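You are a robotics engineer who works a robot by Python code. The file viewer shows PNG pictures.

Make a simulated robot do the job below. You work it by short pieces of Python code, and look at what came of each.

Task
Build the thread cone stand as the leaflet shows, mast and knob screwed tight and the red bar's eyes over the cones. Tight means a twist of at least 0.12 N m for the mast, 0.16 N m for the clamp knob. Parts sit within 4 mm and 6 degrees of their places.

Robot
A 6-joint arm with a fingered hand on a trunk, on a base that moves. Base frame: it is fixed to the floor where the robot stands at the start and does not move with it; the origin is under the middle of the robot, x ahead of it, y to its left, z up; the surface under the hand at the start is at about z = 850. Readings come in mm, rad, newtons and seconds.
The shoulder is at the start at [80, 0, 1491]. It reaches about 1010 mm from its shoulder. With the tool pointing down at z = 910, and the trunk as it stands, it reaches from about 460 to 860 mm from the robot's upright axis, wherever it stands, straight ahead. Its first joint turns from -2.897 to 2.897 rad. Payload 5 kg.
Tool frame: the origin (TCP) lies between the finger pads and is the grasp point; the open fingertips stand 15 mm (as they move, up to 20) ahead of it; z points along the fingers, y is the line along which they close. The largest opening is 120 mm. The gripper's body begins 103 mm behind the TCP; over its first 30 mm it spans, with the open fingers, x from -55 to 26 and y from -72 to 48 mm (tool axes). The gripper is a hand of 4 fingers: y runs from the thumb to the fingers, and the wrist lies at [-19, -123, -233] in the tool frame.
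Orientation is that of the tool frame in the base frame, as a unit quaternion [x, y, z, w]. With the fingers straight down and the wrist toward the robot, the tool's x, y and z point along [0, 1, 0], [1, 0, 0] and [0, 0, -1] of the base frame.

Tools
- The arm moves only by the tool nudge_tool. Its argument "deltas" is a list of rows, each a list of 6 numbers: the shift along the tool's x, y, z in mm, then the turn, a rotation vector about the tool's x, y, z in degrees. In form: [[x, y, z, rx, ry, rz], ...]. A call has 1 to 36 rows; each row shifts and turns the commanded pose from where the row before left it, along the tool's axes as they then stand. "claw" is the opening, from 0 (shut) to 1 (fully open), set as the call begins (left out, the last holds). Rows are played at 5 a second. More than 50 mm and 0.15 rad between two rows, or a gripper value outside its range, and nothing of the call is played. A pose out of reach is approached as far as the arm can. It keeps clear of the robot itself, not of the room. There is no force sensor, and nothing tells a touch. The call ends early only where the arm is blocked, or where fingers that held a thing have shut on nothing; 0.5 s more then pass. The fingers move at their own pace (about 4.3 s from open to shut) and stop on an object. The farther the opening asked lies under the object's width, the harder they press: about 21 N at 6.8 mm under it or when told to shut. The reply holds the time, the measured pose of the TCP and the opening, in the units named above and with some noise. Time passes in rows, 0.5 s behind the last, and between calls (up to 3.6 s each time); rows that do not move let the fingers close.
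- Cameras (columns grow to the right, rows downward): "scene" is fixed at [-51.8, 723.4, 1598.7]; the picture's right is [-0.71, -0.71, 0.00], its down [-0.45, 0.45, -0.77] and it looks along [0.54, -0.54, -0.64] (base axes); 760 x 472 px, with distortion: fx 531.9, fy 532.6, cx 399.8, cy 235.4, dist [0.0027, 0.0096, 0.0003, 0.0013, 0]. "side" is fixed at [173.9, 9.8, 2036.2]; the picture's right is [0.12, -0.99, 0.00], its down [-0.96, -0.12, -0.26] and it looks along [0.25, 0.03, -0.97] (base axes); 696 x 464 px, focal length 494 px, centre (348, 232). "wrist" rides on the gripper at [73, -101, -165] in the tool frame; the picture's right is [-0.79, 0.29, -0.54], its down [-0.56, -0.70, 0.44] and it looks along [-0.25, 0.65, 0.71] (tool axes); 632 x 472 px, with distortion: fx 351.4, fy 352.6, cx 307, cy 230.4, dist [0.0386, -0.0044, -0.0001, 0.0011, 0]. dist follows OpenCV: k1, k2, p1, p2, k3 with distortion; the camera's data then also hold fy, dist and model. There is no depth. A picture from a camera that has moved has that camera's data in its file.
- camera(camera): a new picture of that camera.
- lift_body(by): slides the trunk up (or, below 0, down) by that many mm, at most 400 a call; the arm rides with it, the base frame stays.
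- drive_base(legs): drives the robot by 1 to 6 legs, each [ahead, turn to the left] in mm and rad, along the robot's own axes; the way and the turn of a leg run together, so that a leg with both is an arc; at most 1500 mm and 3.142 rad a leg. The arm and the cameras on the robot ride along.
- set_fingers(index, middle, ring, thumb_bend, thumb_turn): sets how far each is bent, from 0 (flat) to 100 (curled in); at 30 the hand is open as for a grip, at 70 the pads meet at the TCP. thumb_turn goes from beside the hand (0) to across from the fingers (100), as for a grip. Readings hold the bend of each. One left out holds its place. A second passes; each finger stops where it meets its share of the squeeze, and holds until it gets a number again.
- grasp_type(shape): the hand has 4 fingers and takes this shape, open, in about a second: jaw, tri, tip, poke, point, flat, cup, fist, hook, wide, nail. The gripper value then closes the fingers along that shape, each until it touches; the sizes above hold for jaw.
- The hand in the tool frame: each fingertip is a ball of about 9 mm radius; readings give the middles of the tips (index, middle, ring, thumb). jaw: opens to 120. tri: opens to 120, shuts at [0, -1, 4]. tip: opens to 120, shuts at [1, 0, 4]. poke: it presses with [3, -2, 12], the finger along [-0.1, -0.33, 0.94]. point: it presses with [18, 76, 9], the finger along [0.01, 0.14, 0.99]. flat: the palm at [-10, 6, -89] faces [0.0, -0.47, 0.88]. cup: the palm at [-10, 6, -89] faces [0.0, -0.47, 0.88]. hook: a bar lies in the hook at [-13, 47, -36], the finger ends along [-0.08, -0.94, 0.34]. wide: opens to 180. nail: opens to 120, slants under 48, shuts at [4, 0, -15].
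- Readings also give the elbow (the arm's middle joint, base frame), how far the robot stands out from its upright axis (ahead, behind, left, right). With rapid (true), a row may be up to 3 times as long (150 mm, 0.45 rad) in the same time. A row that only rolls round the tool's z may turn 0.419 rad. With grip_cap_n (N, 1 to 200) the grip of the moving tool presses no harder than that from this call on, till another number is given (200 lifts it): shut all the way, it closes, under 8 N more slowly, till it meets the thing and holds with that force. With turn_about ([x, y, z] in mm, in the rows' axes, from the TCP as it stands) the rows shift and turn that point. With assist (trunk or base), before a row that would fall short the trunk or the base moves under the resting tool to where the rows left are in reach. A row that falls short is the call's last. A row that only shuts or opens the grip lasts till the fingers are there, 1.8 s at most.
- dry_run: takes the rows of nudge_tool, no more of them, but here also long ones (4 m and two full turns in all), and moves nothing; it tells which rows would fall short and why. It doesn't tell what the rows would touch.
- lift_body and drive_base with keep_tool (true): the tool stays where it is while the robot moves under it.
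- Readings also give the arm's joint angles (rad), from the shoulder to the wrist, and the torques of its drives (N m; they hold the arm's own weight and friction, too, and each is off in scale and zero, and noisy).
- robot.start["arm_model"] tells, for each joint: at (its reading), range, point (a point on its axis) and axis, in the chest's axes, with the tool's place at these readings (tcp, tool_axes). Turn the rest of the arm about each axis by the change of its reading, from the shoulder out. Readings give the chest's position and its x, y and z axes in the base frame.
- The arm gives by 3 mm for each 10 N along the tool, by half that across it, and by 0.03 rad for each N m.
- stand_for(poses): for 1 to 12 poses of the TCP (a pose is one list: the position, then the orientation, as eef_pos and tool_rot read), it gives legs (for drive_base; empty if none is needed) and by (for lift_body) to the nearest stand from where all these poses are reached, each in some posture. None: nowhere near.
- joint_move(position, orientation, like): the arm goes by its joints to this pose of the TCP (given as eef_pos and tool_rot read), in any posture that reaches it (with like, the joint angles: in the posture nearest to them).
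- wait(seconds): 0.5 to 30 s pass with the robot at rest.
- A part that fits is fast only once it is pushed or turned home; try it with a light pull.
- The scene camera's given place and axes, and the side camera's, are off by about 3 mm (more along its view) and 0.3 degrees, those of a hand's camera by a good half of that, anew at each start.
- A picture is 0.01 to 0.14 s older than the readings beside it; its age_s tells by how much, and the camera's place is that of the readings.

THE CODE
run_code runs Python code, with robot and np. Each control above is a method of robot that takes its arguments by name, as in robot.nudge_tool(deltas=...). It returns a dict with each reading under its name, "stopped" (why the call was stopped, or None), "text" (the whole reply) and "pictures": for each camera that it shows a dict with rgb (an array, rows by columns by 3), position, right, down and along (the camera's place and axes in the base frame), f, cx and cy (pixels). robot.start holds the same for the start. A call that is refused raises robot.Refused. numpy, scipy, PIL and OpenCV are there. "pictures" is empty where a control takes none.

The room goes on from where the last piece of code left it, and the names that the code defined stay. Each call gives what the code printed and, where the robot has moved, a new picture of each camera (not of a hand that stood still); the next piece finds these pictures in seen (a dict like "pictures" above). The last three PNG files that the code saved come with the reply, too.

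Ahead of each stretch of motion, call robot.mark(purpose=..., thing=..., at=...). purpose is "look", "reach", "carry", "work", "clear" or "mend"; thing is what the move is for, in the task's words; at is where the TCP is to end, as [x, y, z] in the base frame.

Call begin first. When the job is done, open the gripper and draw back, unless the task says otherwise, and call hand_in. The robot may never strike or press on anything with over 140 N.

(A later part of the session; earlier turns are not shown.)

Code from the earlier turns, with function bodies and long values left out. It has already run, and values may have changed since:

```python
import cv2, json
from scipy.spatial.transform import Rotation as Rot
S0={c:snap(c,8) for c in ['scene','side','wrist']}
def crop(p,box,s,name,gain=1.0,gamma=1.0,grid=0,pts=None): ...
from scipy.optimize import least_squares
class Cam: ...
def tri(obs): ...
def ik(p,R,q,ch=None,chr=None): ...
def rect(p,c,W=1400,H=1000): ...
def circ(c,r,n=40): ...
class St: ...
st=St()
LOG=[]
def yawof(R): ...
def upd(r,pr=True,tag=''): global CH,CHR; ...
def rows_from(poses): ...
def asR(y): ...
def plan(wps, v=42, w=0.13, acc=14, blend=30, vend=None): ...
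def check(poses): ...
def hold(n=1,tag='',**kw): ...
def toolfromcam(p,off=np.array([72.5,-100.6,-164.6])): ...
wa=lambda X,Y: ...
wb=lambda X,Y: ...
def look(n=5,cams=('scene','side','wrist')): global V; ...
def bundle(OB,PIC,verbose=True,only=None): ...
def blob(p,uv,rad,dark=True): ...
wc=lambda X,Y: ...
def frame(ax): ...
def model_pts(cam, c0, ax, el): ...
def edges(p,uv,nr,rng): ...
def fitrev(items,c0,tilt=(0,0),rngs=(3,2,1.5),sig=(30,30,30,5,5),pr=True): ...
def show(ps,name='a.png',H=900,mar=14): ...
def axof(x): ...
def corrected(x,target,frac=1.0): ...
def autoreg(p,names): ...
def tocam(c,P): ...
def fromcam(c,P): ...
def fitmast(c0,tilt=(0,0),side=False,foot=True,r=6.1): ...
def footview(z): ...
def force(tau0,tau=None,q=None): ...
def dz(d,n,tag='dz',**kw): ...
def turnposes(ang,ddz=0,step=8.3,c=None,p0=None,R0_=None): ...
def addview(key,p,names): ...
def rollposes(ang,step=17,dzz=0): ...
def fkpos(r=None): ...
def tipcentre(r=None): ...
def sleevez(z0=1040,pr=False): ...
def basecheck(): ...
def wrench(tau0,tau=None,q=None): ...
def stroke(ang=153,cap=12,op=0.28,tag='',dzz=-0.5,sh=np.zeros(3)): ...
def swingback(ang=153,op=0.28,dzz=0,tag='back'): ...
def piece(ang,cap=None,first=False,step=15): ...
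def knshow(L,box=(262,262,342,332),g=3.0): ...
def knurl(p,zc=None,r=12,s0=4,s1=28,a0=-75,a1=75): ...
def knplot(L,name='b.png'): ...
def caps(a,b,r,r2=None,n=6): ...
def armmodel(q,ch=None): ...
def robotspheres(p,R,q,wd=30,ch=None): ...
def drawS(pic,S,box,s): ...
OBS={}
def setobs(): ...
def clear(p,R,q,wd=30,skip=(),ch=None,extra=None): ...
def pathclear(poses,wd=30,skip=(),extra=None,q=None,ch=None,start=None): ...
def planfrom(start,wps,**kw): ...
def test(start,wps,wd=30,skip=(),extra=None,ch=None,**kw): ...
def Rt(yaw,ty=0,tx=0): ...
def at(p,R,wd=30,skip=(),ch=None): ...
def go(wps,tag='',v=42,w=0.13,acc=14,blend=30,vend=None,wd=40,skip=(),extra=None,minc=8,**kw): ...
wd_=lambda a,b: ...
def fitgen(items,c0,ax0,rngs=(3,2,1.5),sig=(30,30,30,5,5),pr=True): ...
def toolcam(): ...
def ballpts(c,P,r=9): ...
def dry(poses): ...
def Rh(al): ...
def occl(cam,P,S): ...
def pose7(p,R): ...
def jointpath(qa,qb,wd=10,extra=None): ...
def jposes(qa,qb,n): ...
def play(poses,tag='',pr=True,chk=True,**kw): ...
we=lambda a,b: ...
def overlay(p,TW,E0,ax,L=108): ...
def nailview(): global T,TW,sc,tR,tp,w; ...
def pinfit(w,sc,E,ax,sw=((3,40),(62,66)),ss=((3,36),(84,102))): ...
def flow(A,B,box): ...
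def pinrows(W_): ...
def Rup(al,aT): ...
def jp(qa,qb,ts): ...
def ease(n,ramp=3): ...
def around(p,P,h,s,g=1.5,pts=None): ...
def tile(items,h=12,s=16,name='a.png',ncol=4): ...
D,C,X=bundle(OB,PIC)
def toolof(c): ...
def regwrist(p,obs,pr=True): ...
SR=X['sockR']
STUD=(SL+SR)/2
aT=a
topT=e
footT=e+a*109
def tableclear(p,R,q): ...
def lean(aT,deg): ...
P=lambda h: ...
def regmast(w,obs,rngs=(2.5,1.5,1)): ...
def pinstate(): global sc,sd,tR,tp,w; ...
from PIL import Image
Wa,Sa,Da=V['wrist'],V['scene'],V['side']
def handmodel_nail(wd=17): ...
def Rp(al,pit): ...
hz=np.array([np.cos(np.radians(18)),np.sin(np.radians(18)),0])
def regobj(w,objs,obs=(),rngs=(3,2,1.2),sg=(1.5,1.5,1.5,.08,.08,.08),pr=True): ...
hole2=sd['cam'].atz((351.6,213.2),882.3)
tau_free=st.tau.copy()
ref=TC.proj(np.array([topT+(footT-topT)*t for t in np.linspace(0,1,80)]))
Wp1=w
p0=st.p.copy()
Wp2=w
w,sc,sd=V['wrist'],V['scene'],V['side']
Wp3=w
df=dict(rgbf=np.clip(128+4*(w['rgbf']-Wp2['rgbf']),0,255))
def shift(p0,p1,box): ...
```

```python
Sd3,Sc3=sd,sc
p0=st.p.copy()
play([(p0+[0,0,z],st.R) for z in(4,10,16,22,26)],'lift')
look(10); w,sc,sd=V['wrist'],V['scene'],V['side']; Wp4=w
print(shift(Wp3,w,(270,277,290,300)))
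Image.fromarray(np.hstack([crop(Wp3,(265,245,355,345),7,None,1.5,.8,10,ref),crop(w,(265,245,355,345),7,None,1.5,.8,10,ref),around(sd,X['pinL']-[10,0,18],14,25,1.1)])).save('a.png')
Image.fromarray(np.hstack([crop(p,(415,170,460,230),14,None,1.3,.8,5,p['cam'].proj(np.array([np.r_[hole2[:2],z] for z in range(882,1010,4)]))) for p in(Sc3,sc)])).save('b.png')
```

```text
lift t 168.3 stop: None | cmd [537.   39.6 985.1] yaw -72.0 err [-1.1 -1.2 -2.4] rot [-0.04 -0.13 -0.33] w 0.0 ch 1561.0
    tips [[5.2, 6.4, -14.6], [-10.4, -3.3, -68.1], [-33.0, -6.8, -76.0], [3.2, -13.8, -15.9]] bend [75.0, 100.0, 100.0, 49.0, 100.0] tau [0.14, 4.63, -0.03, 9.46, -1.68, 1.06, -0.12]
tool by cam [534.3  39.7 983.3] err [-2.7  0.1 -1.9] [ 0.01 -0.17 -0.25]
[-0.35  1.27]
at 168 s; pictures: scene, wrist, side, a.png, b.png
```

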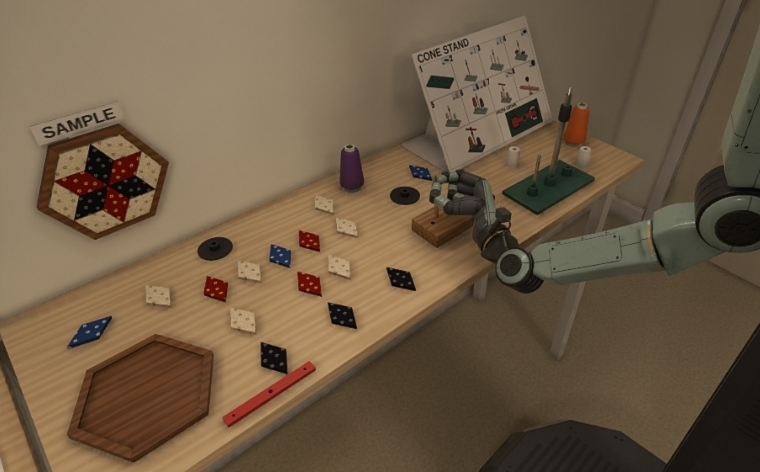

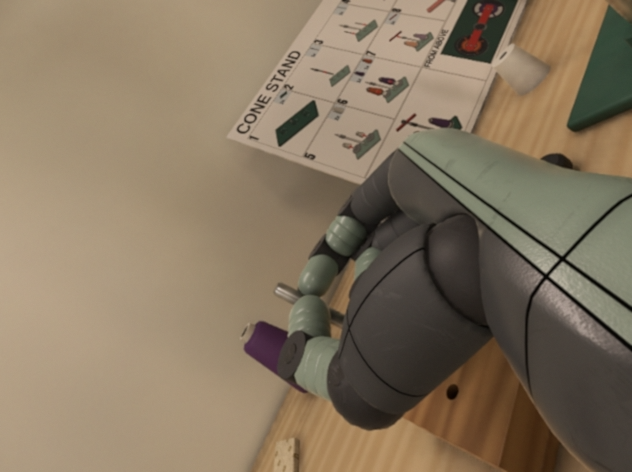

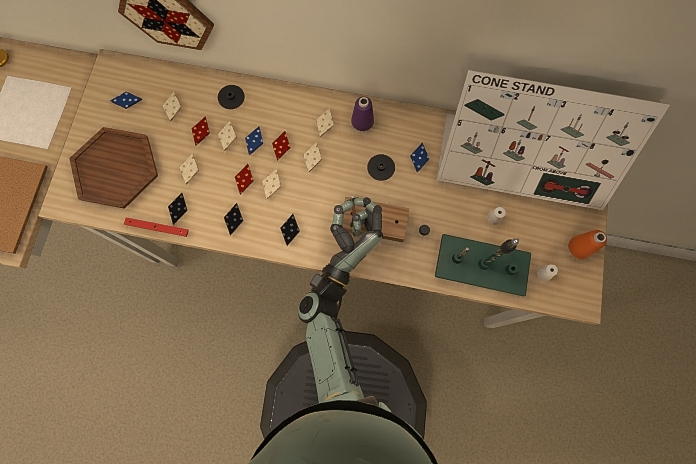

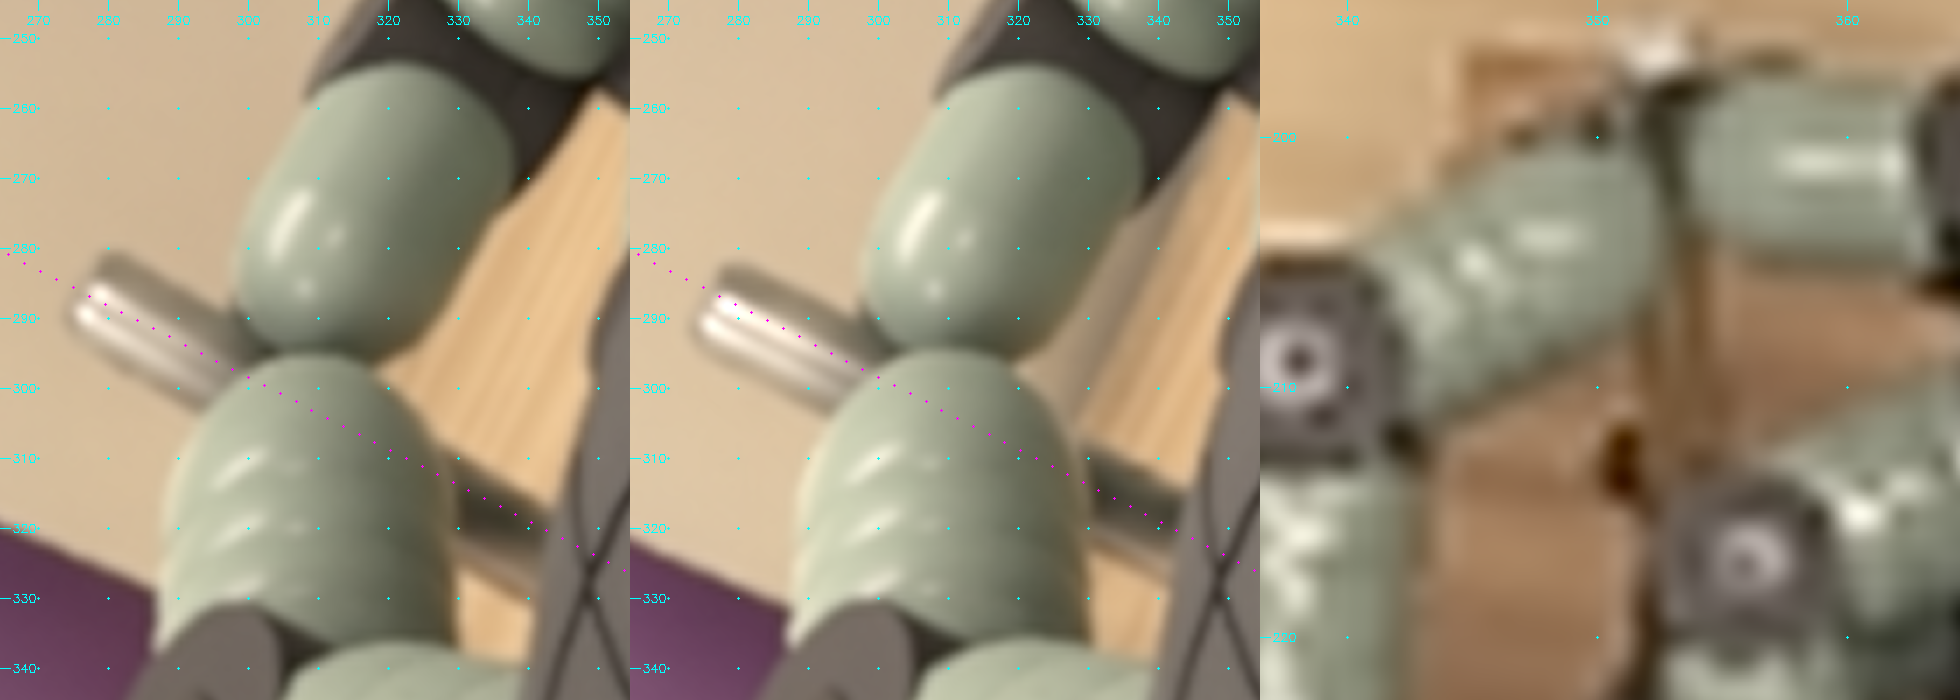

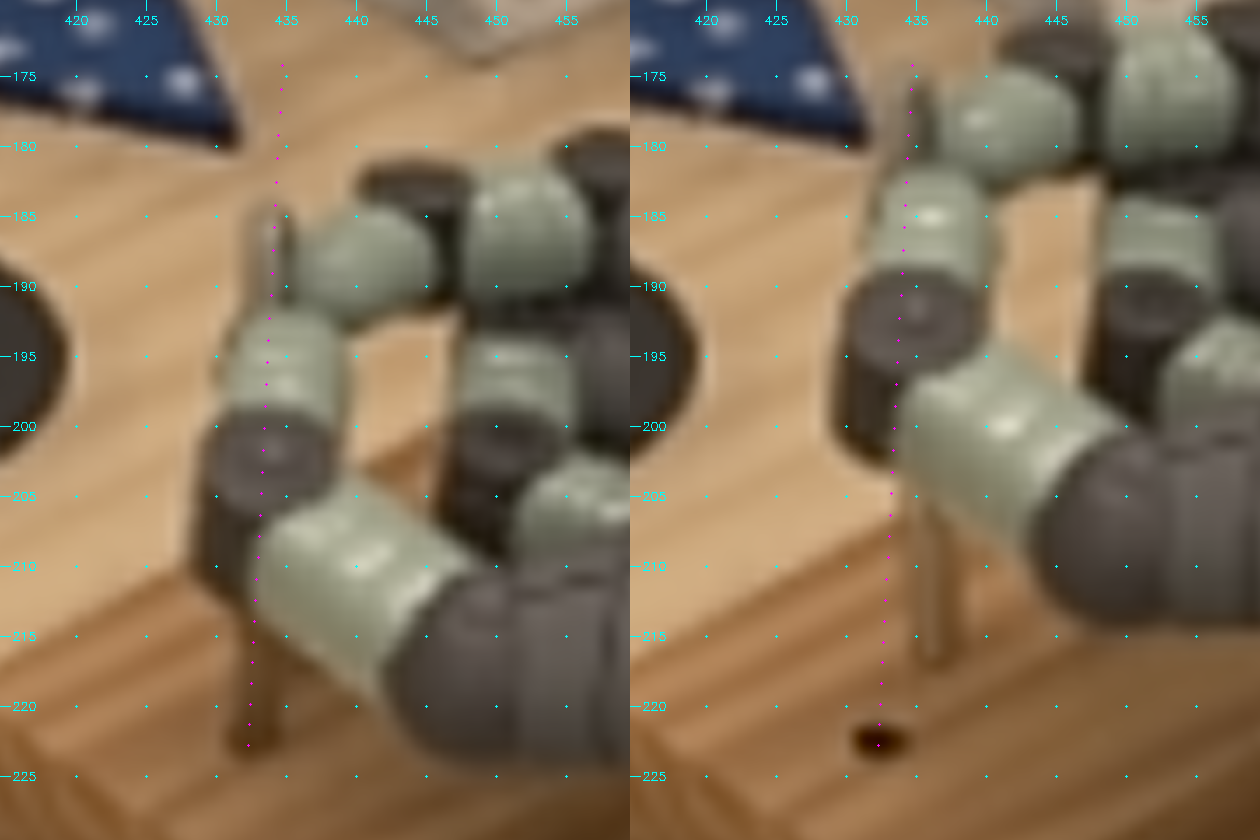

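```python
X['hole2']=tri([(sc['cam'],blob(sc,(432.3,222.5),1.8)),(S0['side'].get('cam',sd['cam']) and sd['cam'],(351.5,213.0))]); print(X['hole2'])
obs=[(X['hole2'],blob(w,(452.5,392),6)),(X['holdA'],blob(w,(503,55),3)),(X['purple'],blob(w,(246.5,332),3))]
tp,tR=regobj(w,[],obs,rngs=(1,))
def linefit(pts,lines,top0,a0,L=110,prior=None):
    # pts: (cam,uv,s,sig) ; lines: (cam,uv,sig)
    def un(x): a=np.array([x[3],x[4],-1.]); return x[:3],a/np.linalg.norm(a)
    def f(x):
        t,a=un(x); r=[]
        for c,uv,s,sg in pts: r+=list((c.proj(t+a*s)-uv)/sg)
        for c,uv,sg in lines:
            P=c.proj(t+a*np.linspace(-10,L+10,131)[:,None]); i=min(np.linalg.norm(P-uv,axis=1).argmin(),129); d=P[i+1]-P[i]; d/=np.linalg.norm(d); e=uv-P[i]; r.append((d[0]*e[1]-d[1]*e[0])/sg)
        if prior: r+=list(prior(t,a))
        return np.array(r)
    s=least_squares(f,np.r_[top0,a0[:2]]); print('res',s.fun.round(1),'sd',np.sqrt(np.diag(np.linalg.inv(s.jac.T@s.jac))).round(3)); return un(s.x)
t2,a2=linefit([(sc['cam'],(434.7,176.0),0,np.array([.3,.7])),(sc['cam'],(436.4,216.4),110,np.array([.25,.6])),(sd['cam'],(352.4,196.6),0,.3),(w['cam'],(275.6,287.8),0,.7)],[(sd['cam'],(353.7,211),.35),(w['cam'],(337,318.9),.6)],X['pinL']+[0,0,42],np.zeros(3))
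topT1,footT1,aT1=topT,footT,aT
topT=tR.T@(t2-tp); aT=tR.T@a2; footT=topT+110*aT; print(t2,a2,topT,aT,footT,topT+18*aT)
ex=np.array(caps(topT,footT,4,n=14))
R3=Rup(-2,aT); P3=np.r_[SR[:2],SR[2]+10]-R3@footT; print(P3)
wps=[((515,-105,994),Rup(15,aT),40),((420,-190,992),Rup(18,aT),30),((404,-300,990),Rup(10,aT),30),((418,-360,989),Rup(2,aT),20),(P3,R3)]
ps2=plan(wps,v=30,w=0.08,acc=7,vend=6); print(len(ps2),pathclear(ps2,3,('pinL',),ex),dry(ps2)[:150])
q=st.q
for p,R in ps2: q,e=ik(p,R,q); c=clear(p,R,q,3,extra=ex); print(p.round(0),q.round(2),[round(c[k]) for k in('block','pin1','mast')])
```

```text
[526.0455664   39.75705958 882.72816149]
reg [-0.22  0.04  1.45  0.03  0.   -0.02] rms [] [[-0.0, 0.2], [-0.3, -0.0], [0.3, -0.4]] tool-cmd [ 0.7 -0.1 -2. ]
res [-1.4 -1.5 -0.7  2.1 -2.   0.6  0.  -0.4  0.1  1.5] sd [0.584 0.32  0.392 0.009 0.008]
[ 526.41863301   40.38578441 1004.44187944] [-0.04554929 -0.06642893 -0.99675095] [22.1755685  -3.96037881 -8.45267478] [-0.98759854  0.03457547 -0.15314586] [-86.46027118  -0.15707687 -25.29871975] [  4.39879474  -3.33802031 -11.20930032]
[ 449.49101941 -358.35620911  982.15625639]
20 {'ikerr': 0.0, 'mast': 17.6, 'holdB': 49.0, 'block': 8.4, 'knob': 36.2, 'pin1': 18.4, 'jm': 0.55} would fall short: row 7, 8, 9, 10, 11, 12 (row 7: the arm would meet the robot's body; short by 5.0 mm and 0.0 rad; another posture of the arm reaches
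[536.  35. 985.] [-0.38 -0.23  0.    1.24  0.95  0.93  0.85] [9, 179, 240]
[534.  23. 986.] [-0.34 -0.24  0.    1.25  0.91  0.91  0.88] [9, 168, 229]
[532.   5. 987.] [-0.26 -0.25  0.    1.26  0.85  0.87  0.94] [10, 150, 211]
[528. -21. 989.] [-0.15 -0.27  0.    1.27  0.73  0.81  1.04] [12, 125, 186]
[523. -50. 991.] [-0.02 -0.28  0.    1.28  0.58  0.76  1.18] [13, 97, 158]
[518. -79. 992.] [ 0.12 -0.29  0.    1.29  0.4   0.71  1.34] [15, 70, 130]
[ 506. -107.  993.] [ 0.27 -0.3   0.    1.29  0.17  0.68  1.54] [18, 47, 104]
[ 488. -129.  993.] [ 0.44 -0.32  0.    1.31 -0.1   0.69  1.78] [35, 31, 82]
[ 465. -149.  993.] [ 0.63 -0.33  0.    1.31 -0.4   0.74  2.02] [60, 20, 62]
[ 443. -169.  992.] [ 0.83 -0.34  0.    1.31 -0.67  0.83  2.23] [87, 23, 49]
[ 424. -192.  992.] [ 1.   -0.32  0.    1.3  -0.86  0.93  2.37] [116, 34, 44]
[ 416. -220.  991.] [ 1.1  -0.29  0.    1.28 -0.93  0.97  2.43] [144, 36, 36]
[ 411. -250.  991.] [ 1.15 -0.25  0.    1.25 -0.95  0.97  2.45] [171, 44, 30]
[ 407. -279.  990.] [ 1.2  -0.21  0.    1.21 -0.95  0.97  2.46] [199, 63, 34]
[ 407. -309.  990.] [ 1.21 -0.17  0.    1.18 -0.92  0.95  2.44] [221, 77, 39]
[ 413. -336.  989.] [ 1.18 -0.13  0.    1.14 -0.84  0.89  2.38] [239, 88, 42]
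[ 421. -356.  988.] [ 1.14 -0.1   0.    1.11 -0.74  0.83  2.3 ] [250, 97, 40]
[ 436. -359.  985.] [ 1.07 -0.08  0.    1.08 -0.6   0.78  2.19] [244, 91, 28]
[ 445. -359.  983.] [ 1.02 -0.08  0.    1.06 -0.5   0.76  2.11] [234, 85, 20]
[ 449. -358.  982.] [ 1.   -0.07  0.    1.05 -0.46  0.75  2.07] [229, 83, 18]
at 168 s; pictures: scene, wrist, side
```

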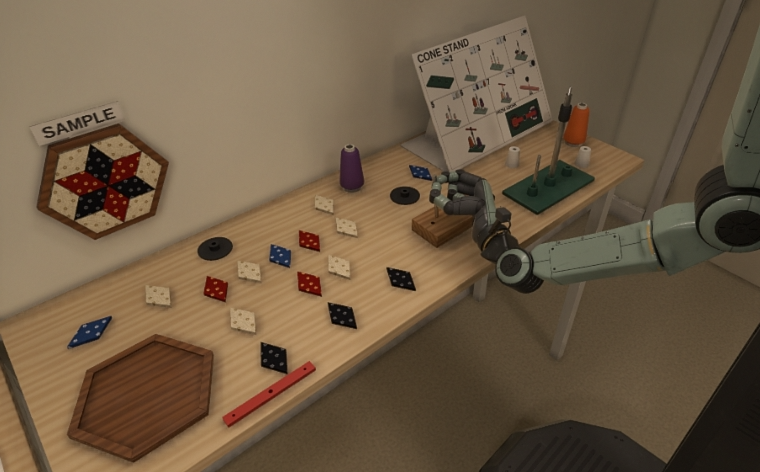

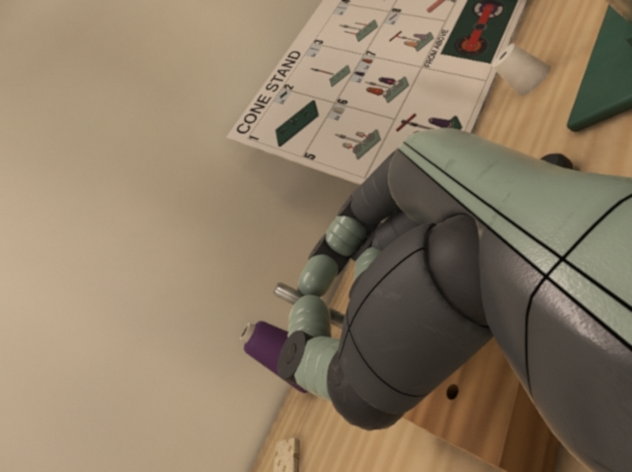

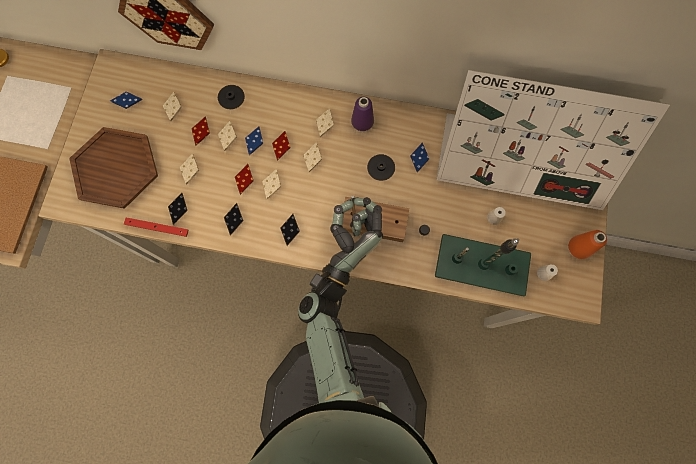

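```python
def pitched(R,deg): return R@Rot.from_euler('y',deg,degrees=True).as_matrix()
print(pitched(Rup(0,aT),5)[:,2],Rup(0,aT)[:,2])
def j2min(ps,q=None):
    q=st.q if q is None else q; m=9
    for p,R in ps: q,e=ik(p,R,q); m=min(m,q[1])
    return round(m,3)
for al in(18,22,26):
  for dp in(0,3,5):
    wps=[((518,-100,992),pitched(Rup(al-2,aT),dp),40),((420,-190,989),pitched(Rup(al,aT),dp),30),((404,-300,989),Rup(al/2,aT),30),((418,-360,988),Rup(2,aT),20),(P3,R3)]
    ps2=plan(wps,v=30,w=0.08,acc=7,vend=6); print(al,dp,len(ps2),j2min(ps2),pathclear(ps2,3,('pinL',),ex),dry(ps2)[:40])
```

```text
[ 0.97109206 -0.00566738  0.23863798] [ 0.9882     -0.00266406  0.15314586]
18 0 20 -0.331 {'ikerr': 0.0, 'mast': 17.6, 'holdB': 49.0, 'block': 8.4, 'knob': 34.7, 'pin1': 18.7, 'jm': 0.57} would fall short: row 8, 9, 10, 11, 12 (
18 3 20 -0.307 {'ikerr': 0.0, 'mast': 17.6, 'holdB': 49.0, 'block': 8.4, 'knob': 32.7, 'pin1': 18.0, 'jm': 0.57} every row is in reach
fingertips at the 
18 5 20 -0.29 {'ikerr': 0.0, 'mast': 17.6, 'holdB': 49.0, 'block': 8.4, 'knob': 31.6, 'pin1': 17.4, 'jm': 0.58} every row is in reach
fingertips at the 
22 0 20 -0.31 {'ikerr': 0.0, 'mast': 17.6, 'holdB': 49.0, 'block': 8.4, 'knob': 34.3, 'pin1': 15.2, 'jm': 0.52} would fall short: row 8, 9, 10, 11 (row 
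22 3 20 -0.286 {'ikerr': 0.0, 'mast': 17.6, 'holdB': 49.0, 'block': 8.4, 'knob': 32.6, 'pin1': 14.7, 'jm': 0.53} every row is in reach
fingertips at the 
22 5 20 -0.268 {'ikerr': 0.0, 'mast': 17.6, 'holdB': 49.0, 'block': 8.4, 'knob': 31.5, 'pin1': 14.2, 'jm': 0.53} every row is in reach
fingertips at the 
26 0 21 -0.287 {'ikerr': 0.0, 'mast': 17.6, 'holdB': 49.0, 'block': 8.4, 'knob': 33.8, 'pin1': 11.9, 'jm': 0.46} every row is in reach
fingertips at the 
26 3 21 -0.266 {'ikerr': 0.0, 'mast': 17.6, 'holdB': 49.0, 'block': 8.4, 'knob': 32.2, 'pin1': 11.4, 'jm': 0.48} every row is in reach
fingertips at the 
26 5 21 -0.256 {'ikerr': 0.0, 'mast': 17.6, 'holdB': 49.0, 'block': 8.4, 'knob': 31.2, 'pin1': 10.8, 'jm': 0.49} every row is in reach
fingertips at the
at 168 s; pictures: scene, wrist, side
```

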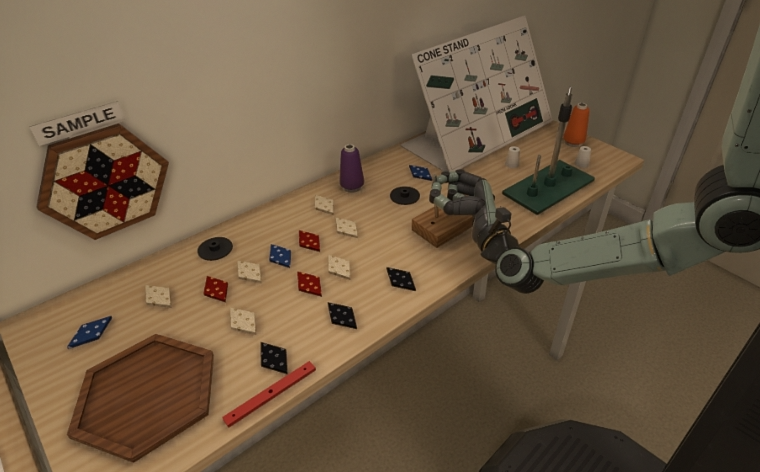

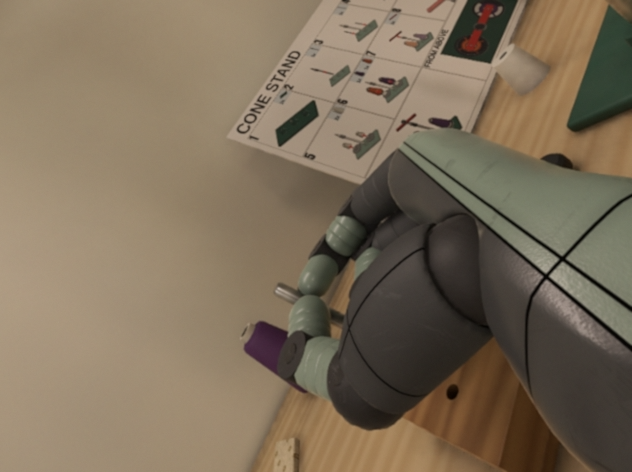

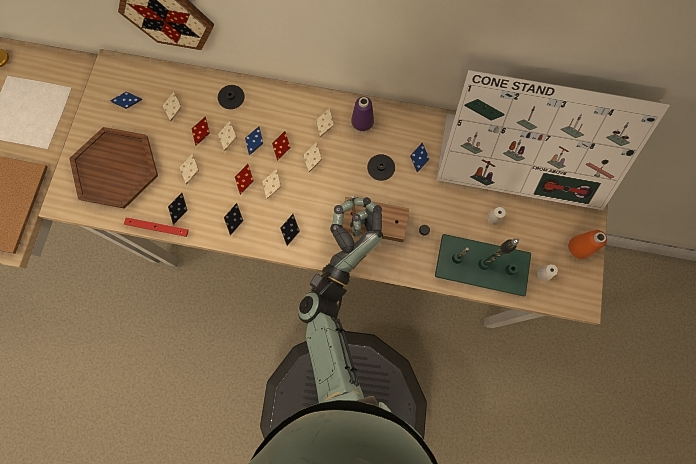

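```python
al,dp=21,5
Sbg=V['scene']; Dbg=V['side']
wps=[((514,-95,992),pitched(Rup(al-2,aT),dp),40),((418,-187,989),pitched(Rup(al,aT),dp),30),((404,-300,989),Rup(al/2,aT),30),((418,-360,988),Rup(2,aT),20),(P3+[0,0,1],R3)]
go(wps,'carry pin2',v=28,w=0.08,acc=7,vend=6,wd=3,skip=('pinL',),extra=ex); OBS.pop('pinL')
tau_free=st.tau.copy()
look(12); w,sc,sd=V['wrist'],V['scene'],V['side']; Wp5=w
print(shift(Wp4,w,(270,277,290,300)))
tp,tR=toolof(w['cam'])
pp=np.vstack([circ(tp+tR@topT,3.75),circ(tp+tR@footT,3.75),circ(SR,5.2)])
Image.fromarray(np.hstack([around(sc,SR+[0,0,55],28,16,pts=sc['cam'].proj(pp)),around(sd,SR+[0,0,55],16,28,pts=sd['cam'].proj(pp))])).save('a.png')
crop(w,(0,0,632,472),2.5,'b.png',1.4,.8,0,w['cam'].proj(pp))
```

```text
clearance {'ikerr': 0.0, 'mast': 17.6, 'holdB': 49.7, 'block': 8.4, 'knob': 34.4, 'pin1': 18.4, 'jm': 0.54} 21 rows
carry pin2 t 172.9 stop: None | cmd [ 449.5 -358.4  983.2] yaw -91.8 err [-0.7  0.3 -0.8] rot [ 0.22  0.09 -0.34] w 0.0 ch 1561.0
    tips [[5.2, 6.4, -14.6], [-10.4, -3.3, -68.1], [-33.0, -6.8, -76.0], [3.2, -13.8, -15.9]] bend [75.0, 100.0, 100.0, 49.0, 100.0] tau [0.56, 7.16, 0.03, 9.8, 0.5, 1.45, -0.01]
tool by cam [ 447.8 -357.8  981.4] err [-1.6  0.5 -1.7] [ 0.25  0.02 -0.23]
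[ 0.05 -0.58]
at 173 s; pictures: scene, wrist, side, a.png, b.png
```

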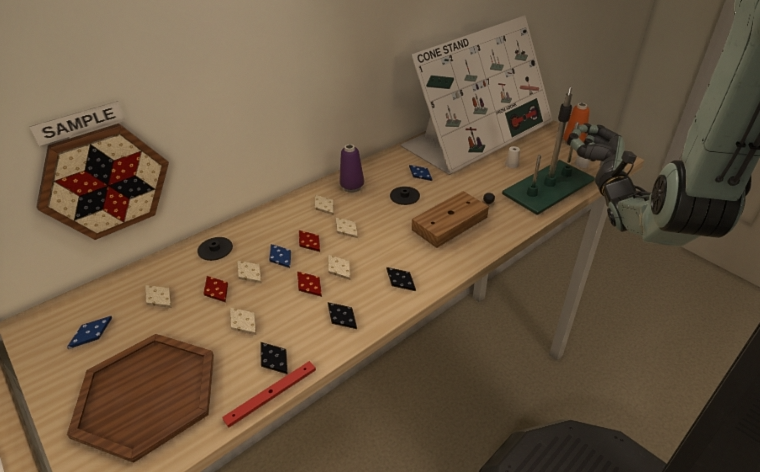

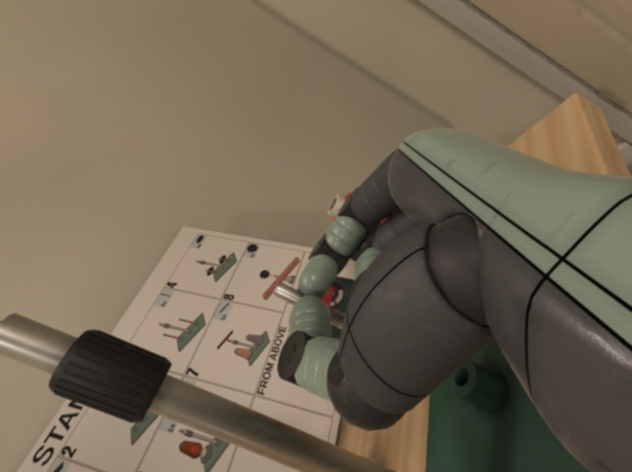

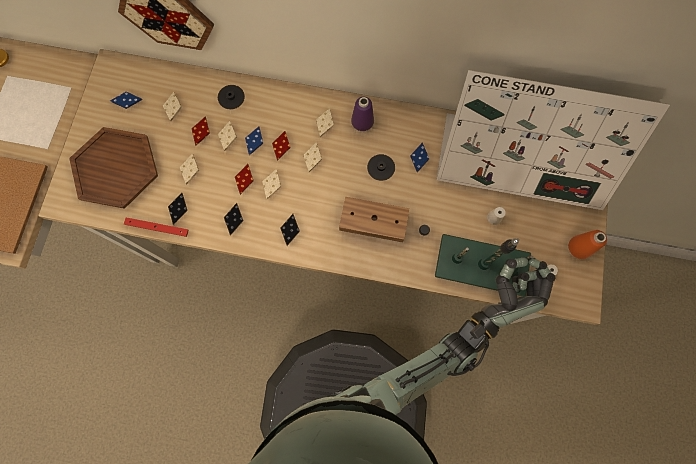

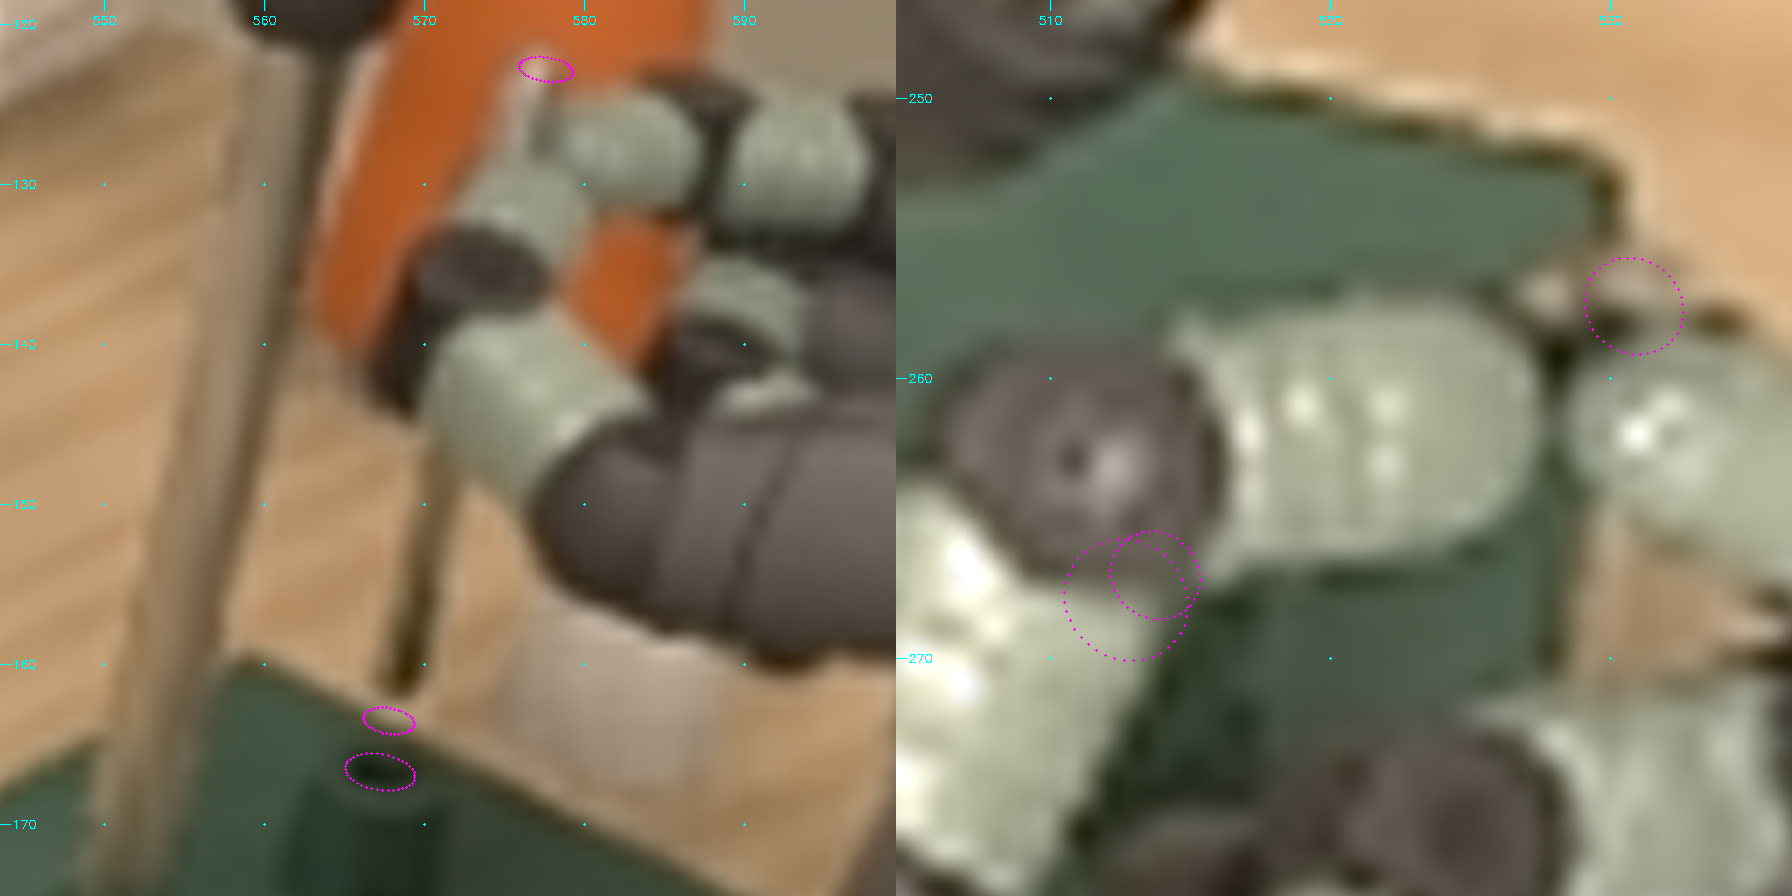

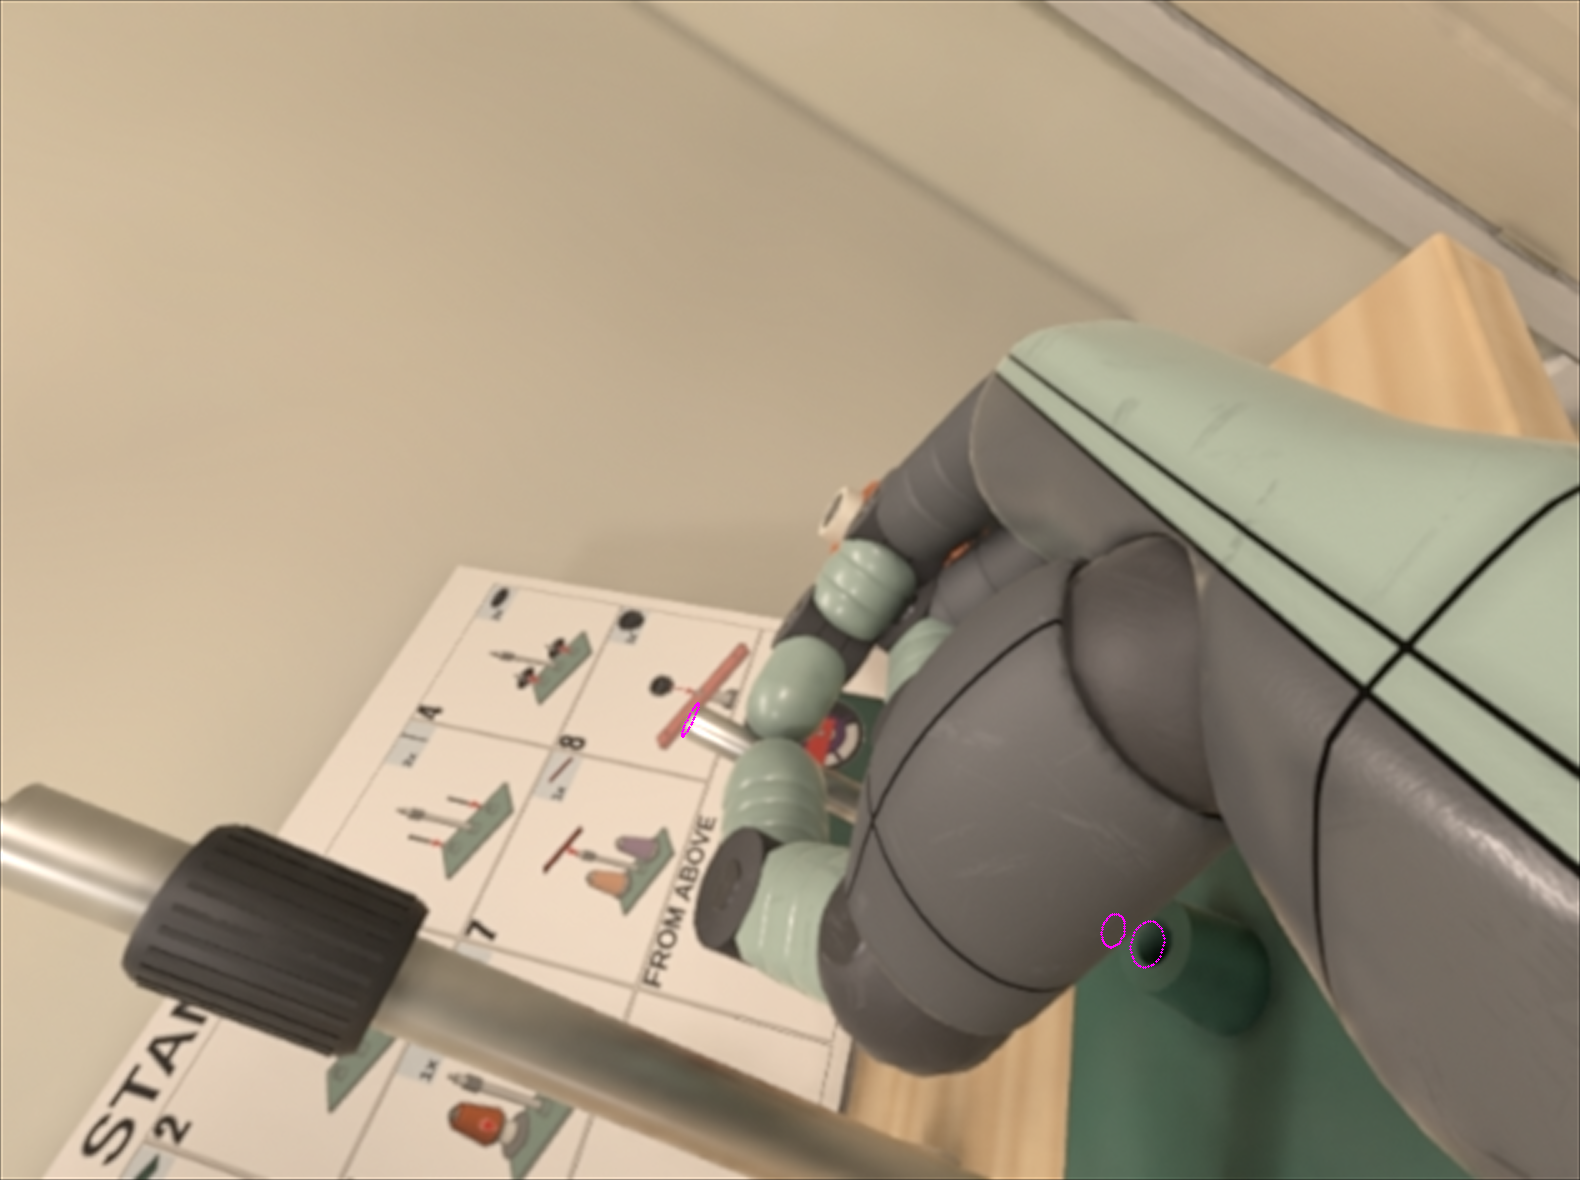

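```python
c0=np.r_[STUD[:2],0]
MAST=[(c0,('s',1037,1063,12,12,(1,-1))),(c0,('s',985,1028,6.8,6.8,(1,-1)))]
tp,tR=regobj(w,MAST+[(SR,('s',-17,-2,12.5,12.5,(1,-1))),(SR,('c',-20,12.5,-70,70)),(SR,('c',0,12.5,-70,70))],[(X['orange'],blob(w,(333.5,205),3))],rngs=(6,4,2,1.2))
print('foot',tp+tR@footT-SR,'top',tp+tR@topT-SR)
look(30,('scene',)); sc=V['scene']
g=np.median(sc['rgbf'][150:200,480:540]/Sbg['rgbf'][150:200,480:540],axis=(0,1))
df=dict(rgbf=np.clip(128+3*(sc['rgbf']-Sbg['rgbf']*g),0,255))
pp=np.vstack([circ(tp+tR@topT,3.75),circ(tp+tR@footT,3.75),circ(SR,5.2)])
Image.fromarray(np.hstack([crop(p,(558,116,588,172),17,None,gn,.9,5,sc['cam'].proj(pp)) for p,gn in((sc,1.5),(df,1),(Sbg,1.5))])).save('a.png')
ln=w['cam'].proj(model_pts(w['cam'],tp+tR@topT,tR@aT,('s',0,110,3.75,3.75,(1,-1)))[0])
Image.fromarray(np.hstack([crop(w,(265,265,355,345),10,None,1.5,.8,10,ln),crop(w,(425,340,515,420),10,None,2.5,.8,10,np.vstack(w['ov']+[ln]))])).save('b.png')
show([w],'c.png')
```

```text
reg [-1.32  0.96  0.51  0.04  0.02  0.01] rms [0.5, 0.28, 0.12, 0.2, 0.47] [[-0.0, -0.9]] tool-cmd [ 1.7  0.6 -1. ]
foot [1.66167438 1.10004107 9.97797654] top [  1.67117527   0.59463001 119.97681503]
at 173 s; pictures: a.png, b.png, c.png
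```

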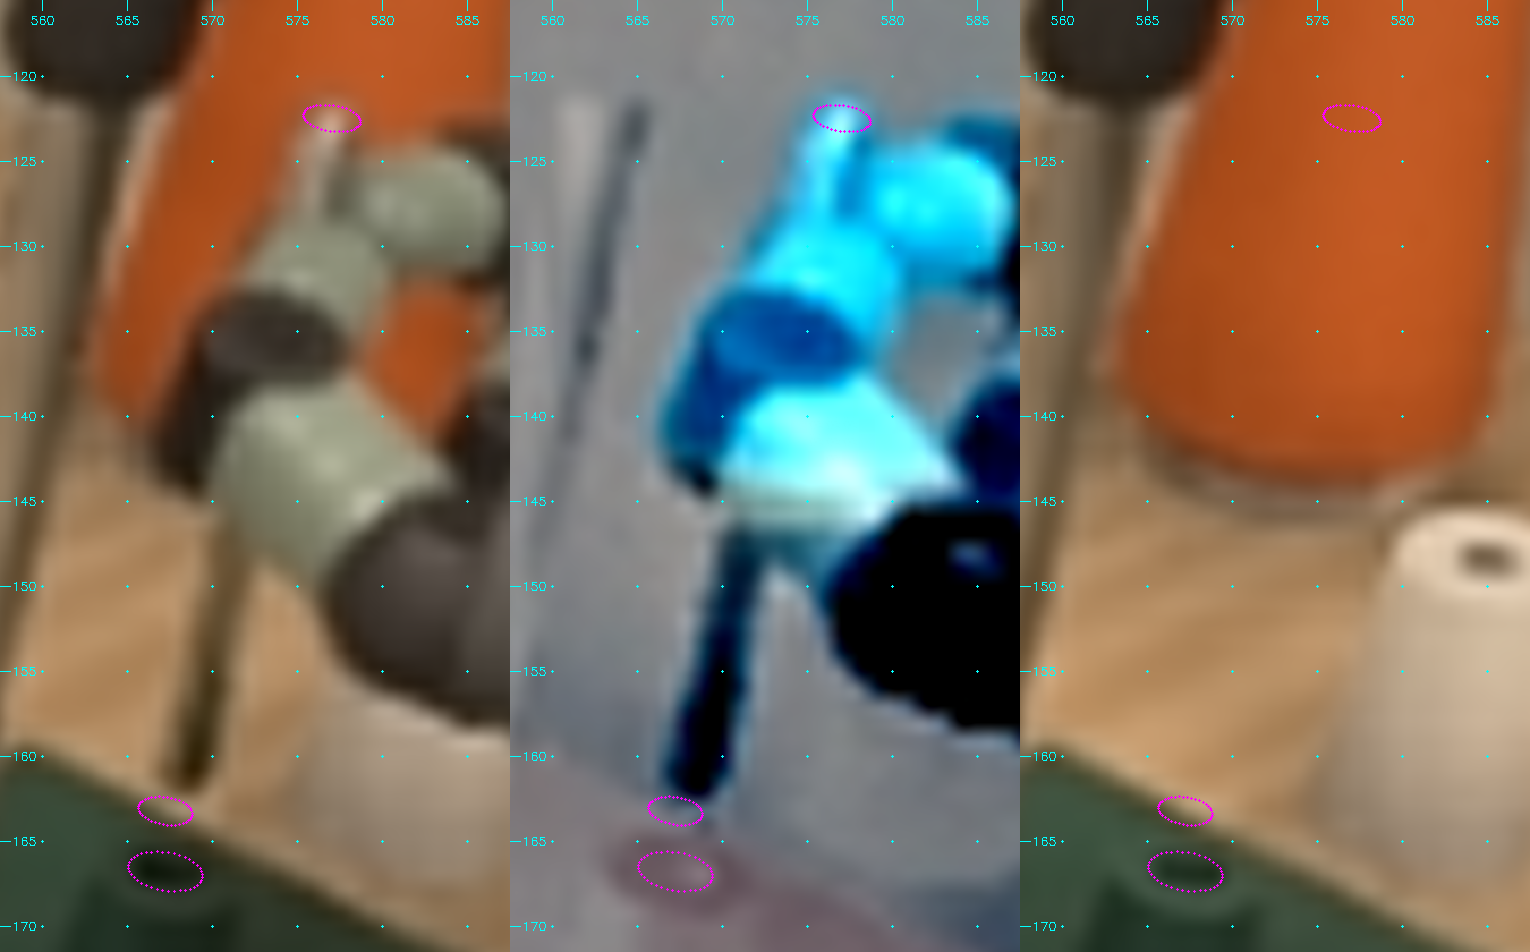

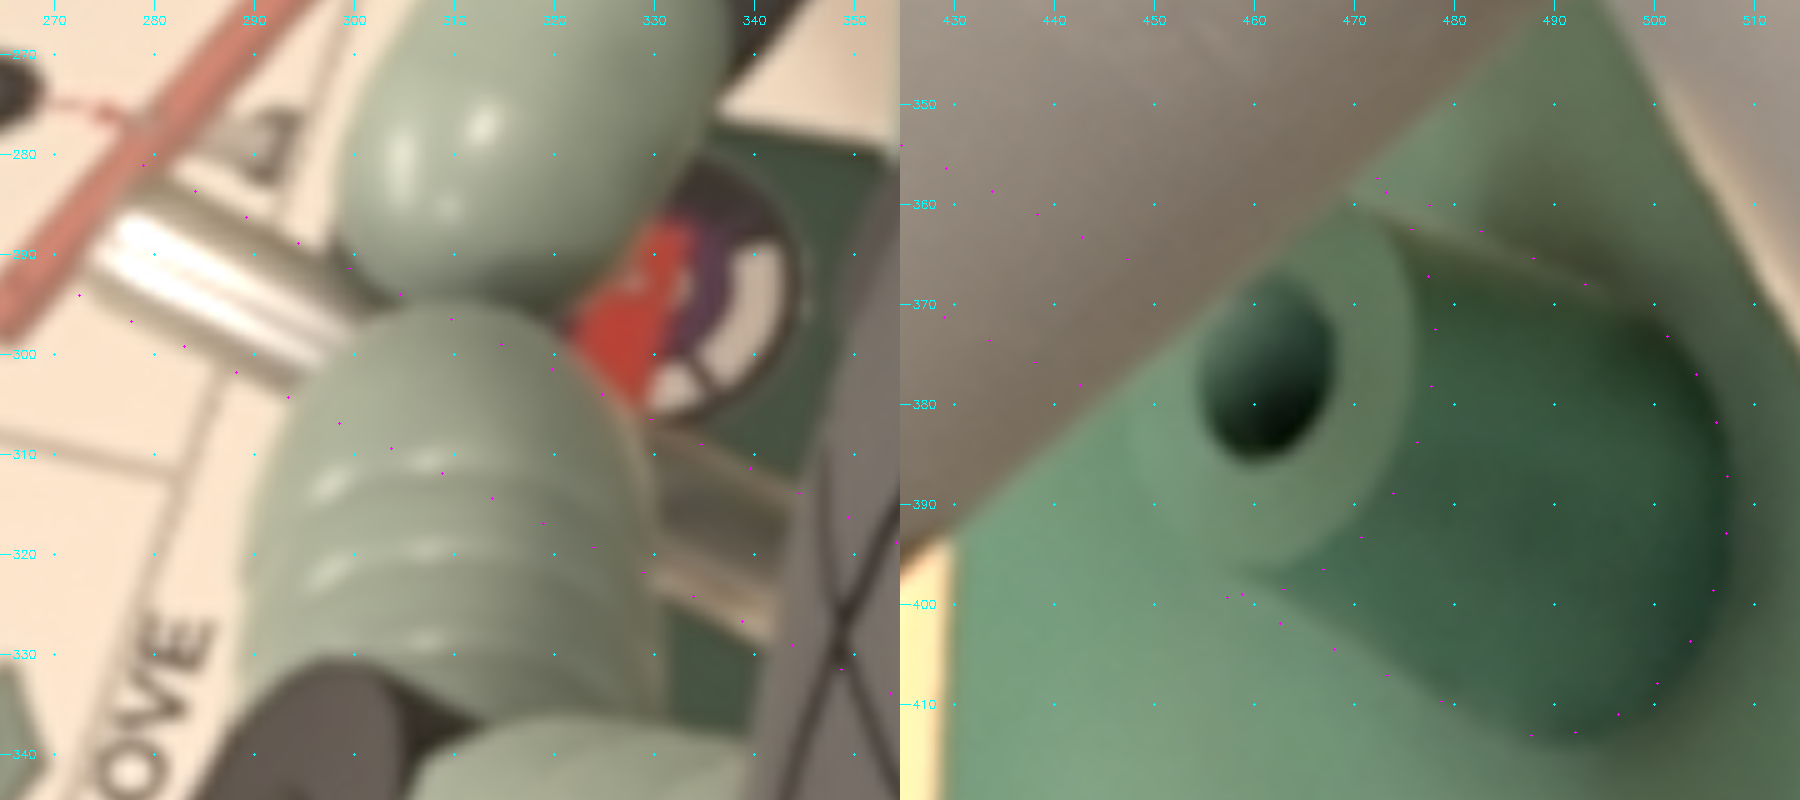

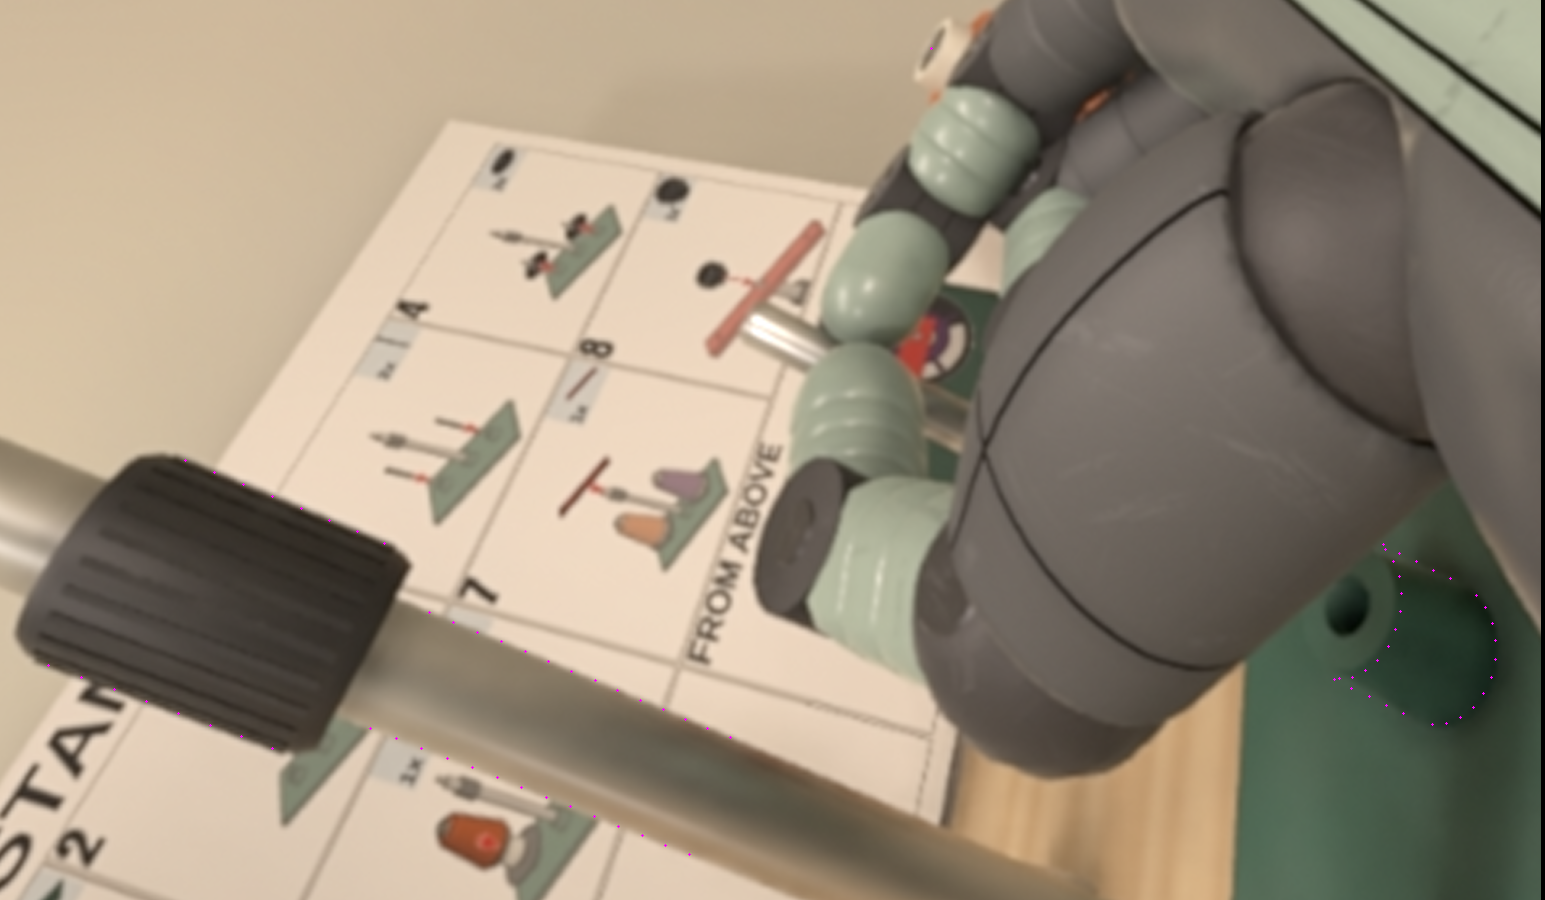

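```python
BOSS=lambda S_:[(S_,('s',-17,-2,11,11,(1,-1))),(S_,('c',0,11,-70,70)),(S_,('c',0,5.2,-170,170))]
tp,tR=regobj(w,MAST+BOSS(SR),[(X['orange'],blob(w,(333.5,205),3)),(SR,(461.2,376.4))],rngs=(6,4,2,1.2))
def sidepts(p,c0,ax,s0,s1,r,rng=2):
    P_,Q=model_pts(p['cam'],c0,ax,('s',s0,s1,r,r,(1,-1))); uv=p['cam'].proj(P_); tg=p['cam'].proj(Q)-uv; tg/=np.linalg.norm(tg,axis=1)[:,None]; nr=np.c_[-tg[:,1],tg[:,0]]
    e,ww=edges(p,uv,nr,rng); n=len(e)//2; return (e[:n]+e[n:])/2,((e-uv)*nr).sum(1).reshape(2,n).round(2)
for s0,s1 in((3,10),(35,39.5)):
    for p_ in (w,Wp4):
        tt,RR=p_['tool']; m,o=sidepts(p_,tt+RR@topT,RR@aT,s0,s1,3.9); print(m.mean(0).round(2),o.tolist())
dd=-(sc['rgbf']-Sbg['rgbf']*g).sum(2)
for y in range(149,165): 
    xs=np.arange(563,575); v=np.clip(dd[y,563:575]-25,0,None); print(y,round((v*xs).sum()/max(v.sum(),1),2),round(v.sum()),end=' | ')
```

```text
reg [-1.5   0.85  0.42  0.06  0.03 -0.01] rms [0.48, 0.4, 0.18, 0.11, 0.18] [[0.1, -0.7], [-0.0, -0.0]] tool-cmd [ 1.6  0.6 -0.8]
[286.43 292.85] [[-0.1, -0.07, -0.23, 0.03], [-0.04, 0.1, -0.07, 0.06]]
[286.32 293.08] [[0.26, 0.18, 0.26, 0.28], [0.33, 0.11, 0.03, 0.25]]
[335.84 317.67] [[0.98, 0.72, 0.88, 1.01], [-0.33, -0.31, -0.36, -0.43]]
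[335.56 318.23] [[1.66, 0.26, 0.39, 0.36], [1.2, 0.84, 1.05, 1.41]]
149 571.24 215 | 150 570.89 184 | 151 570.52 215 | 152 570.23 181 | 153 570.07 235 | 154 570.0 256 | 155 569.89 312 | 156 569.75 394 | 157 569.4 415 | 158 569.04 468 | 159 568.72 477 | 160 568.54 493 | 161 568.41 498 | 162 568.27 312 | 163 568.74 58 | 164 569.77 36 |
at 173 s; pictures: none, as the robot has not moved
```

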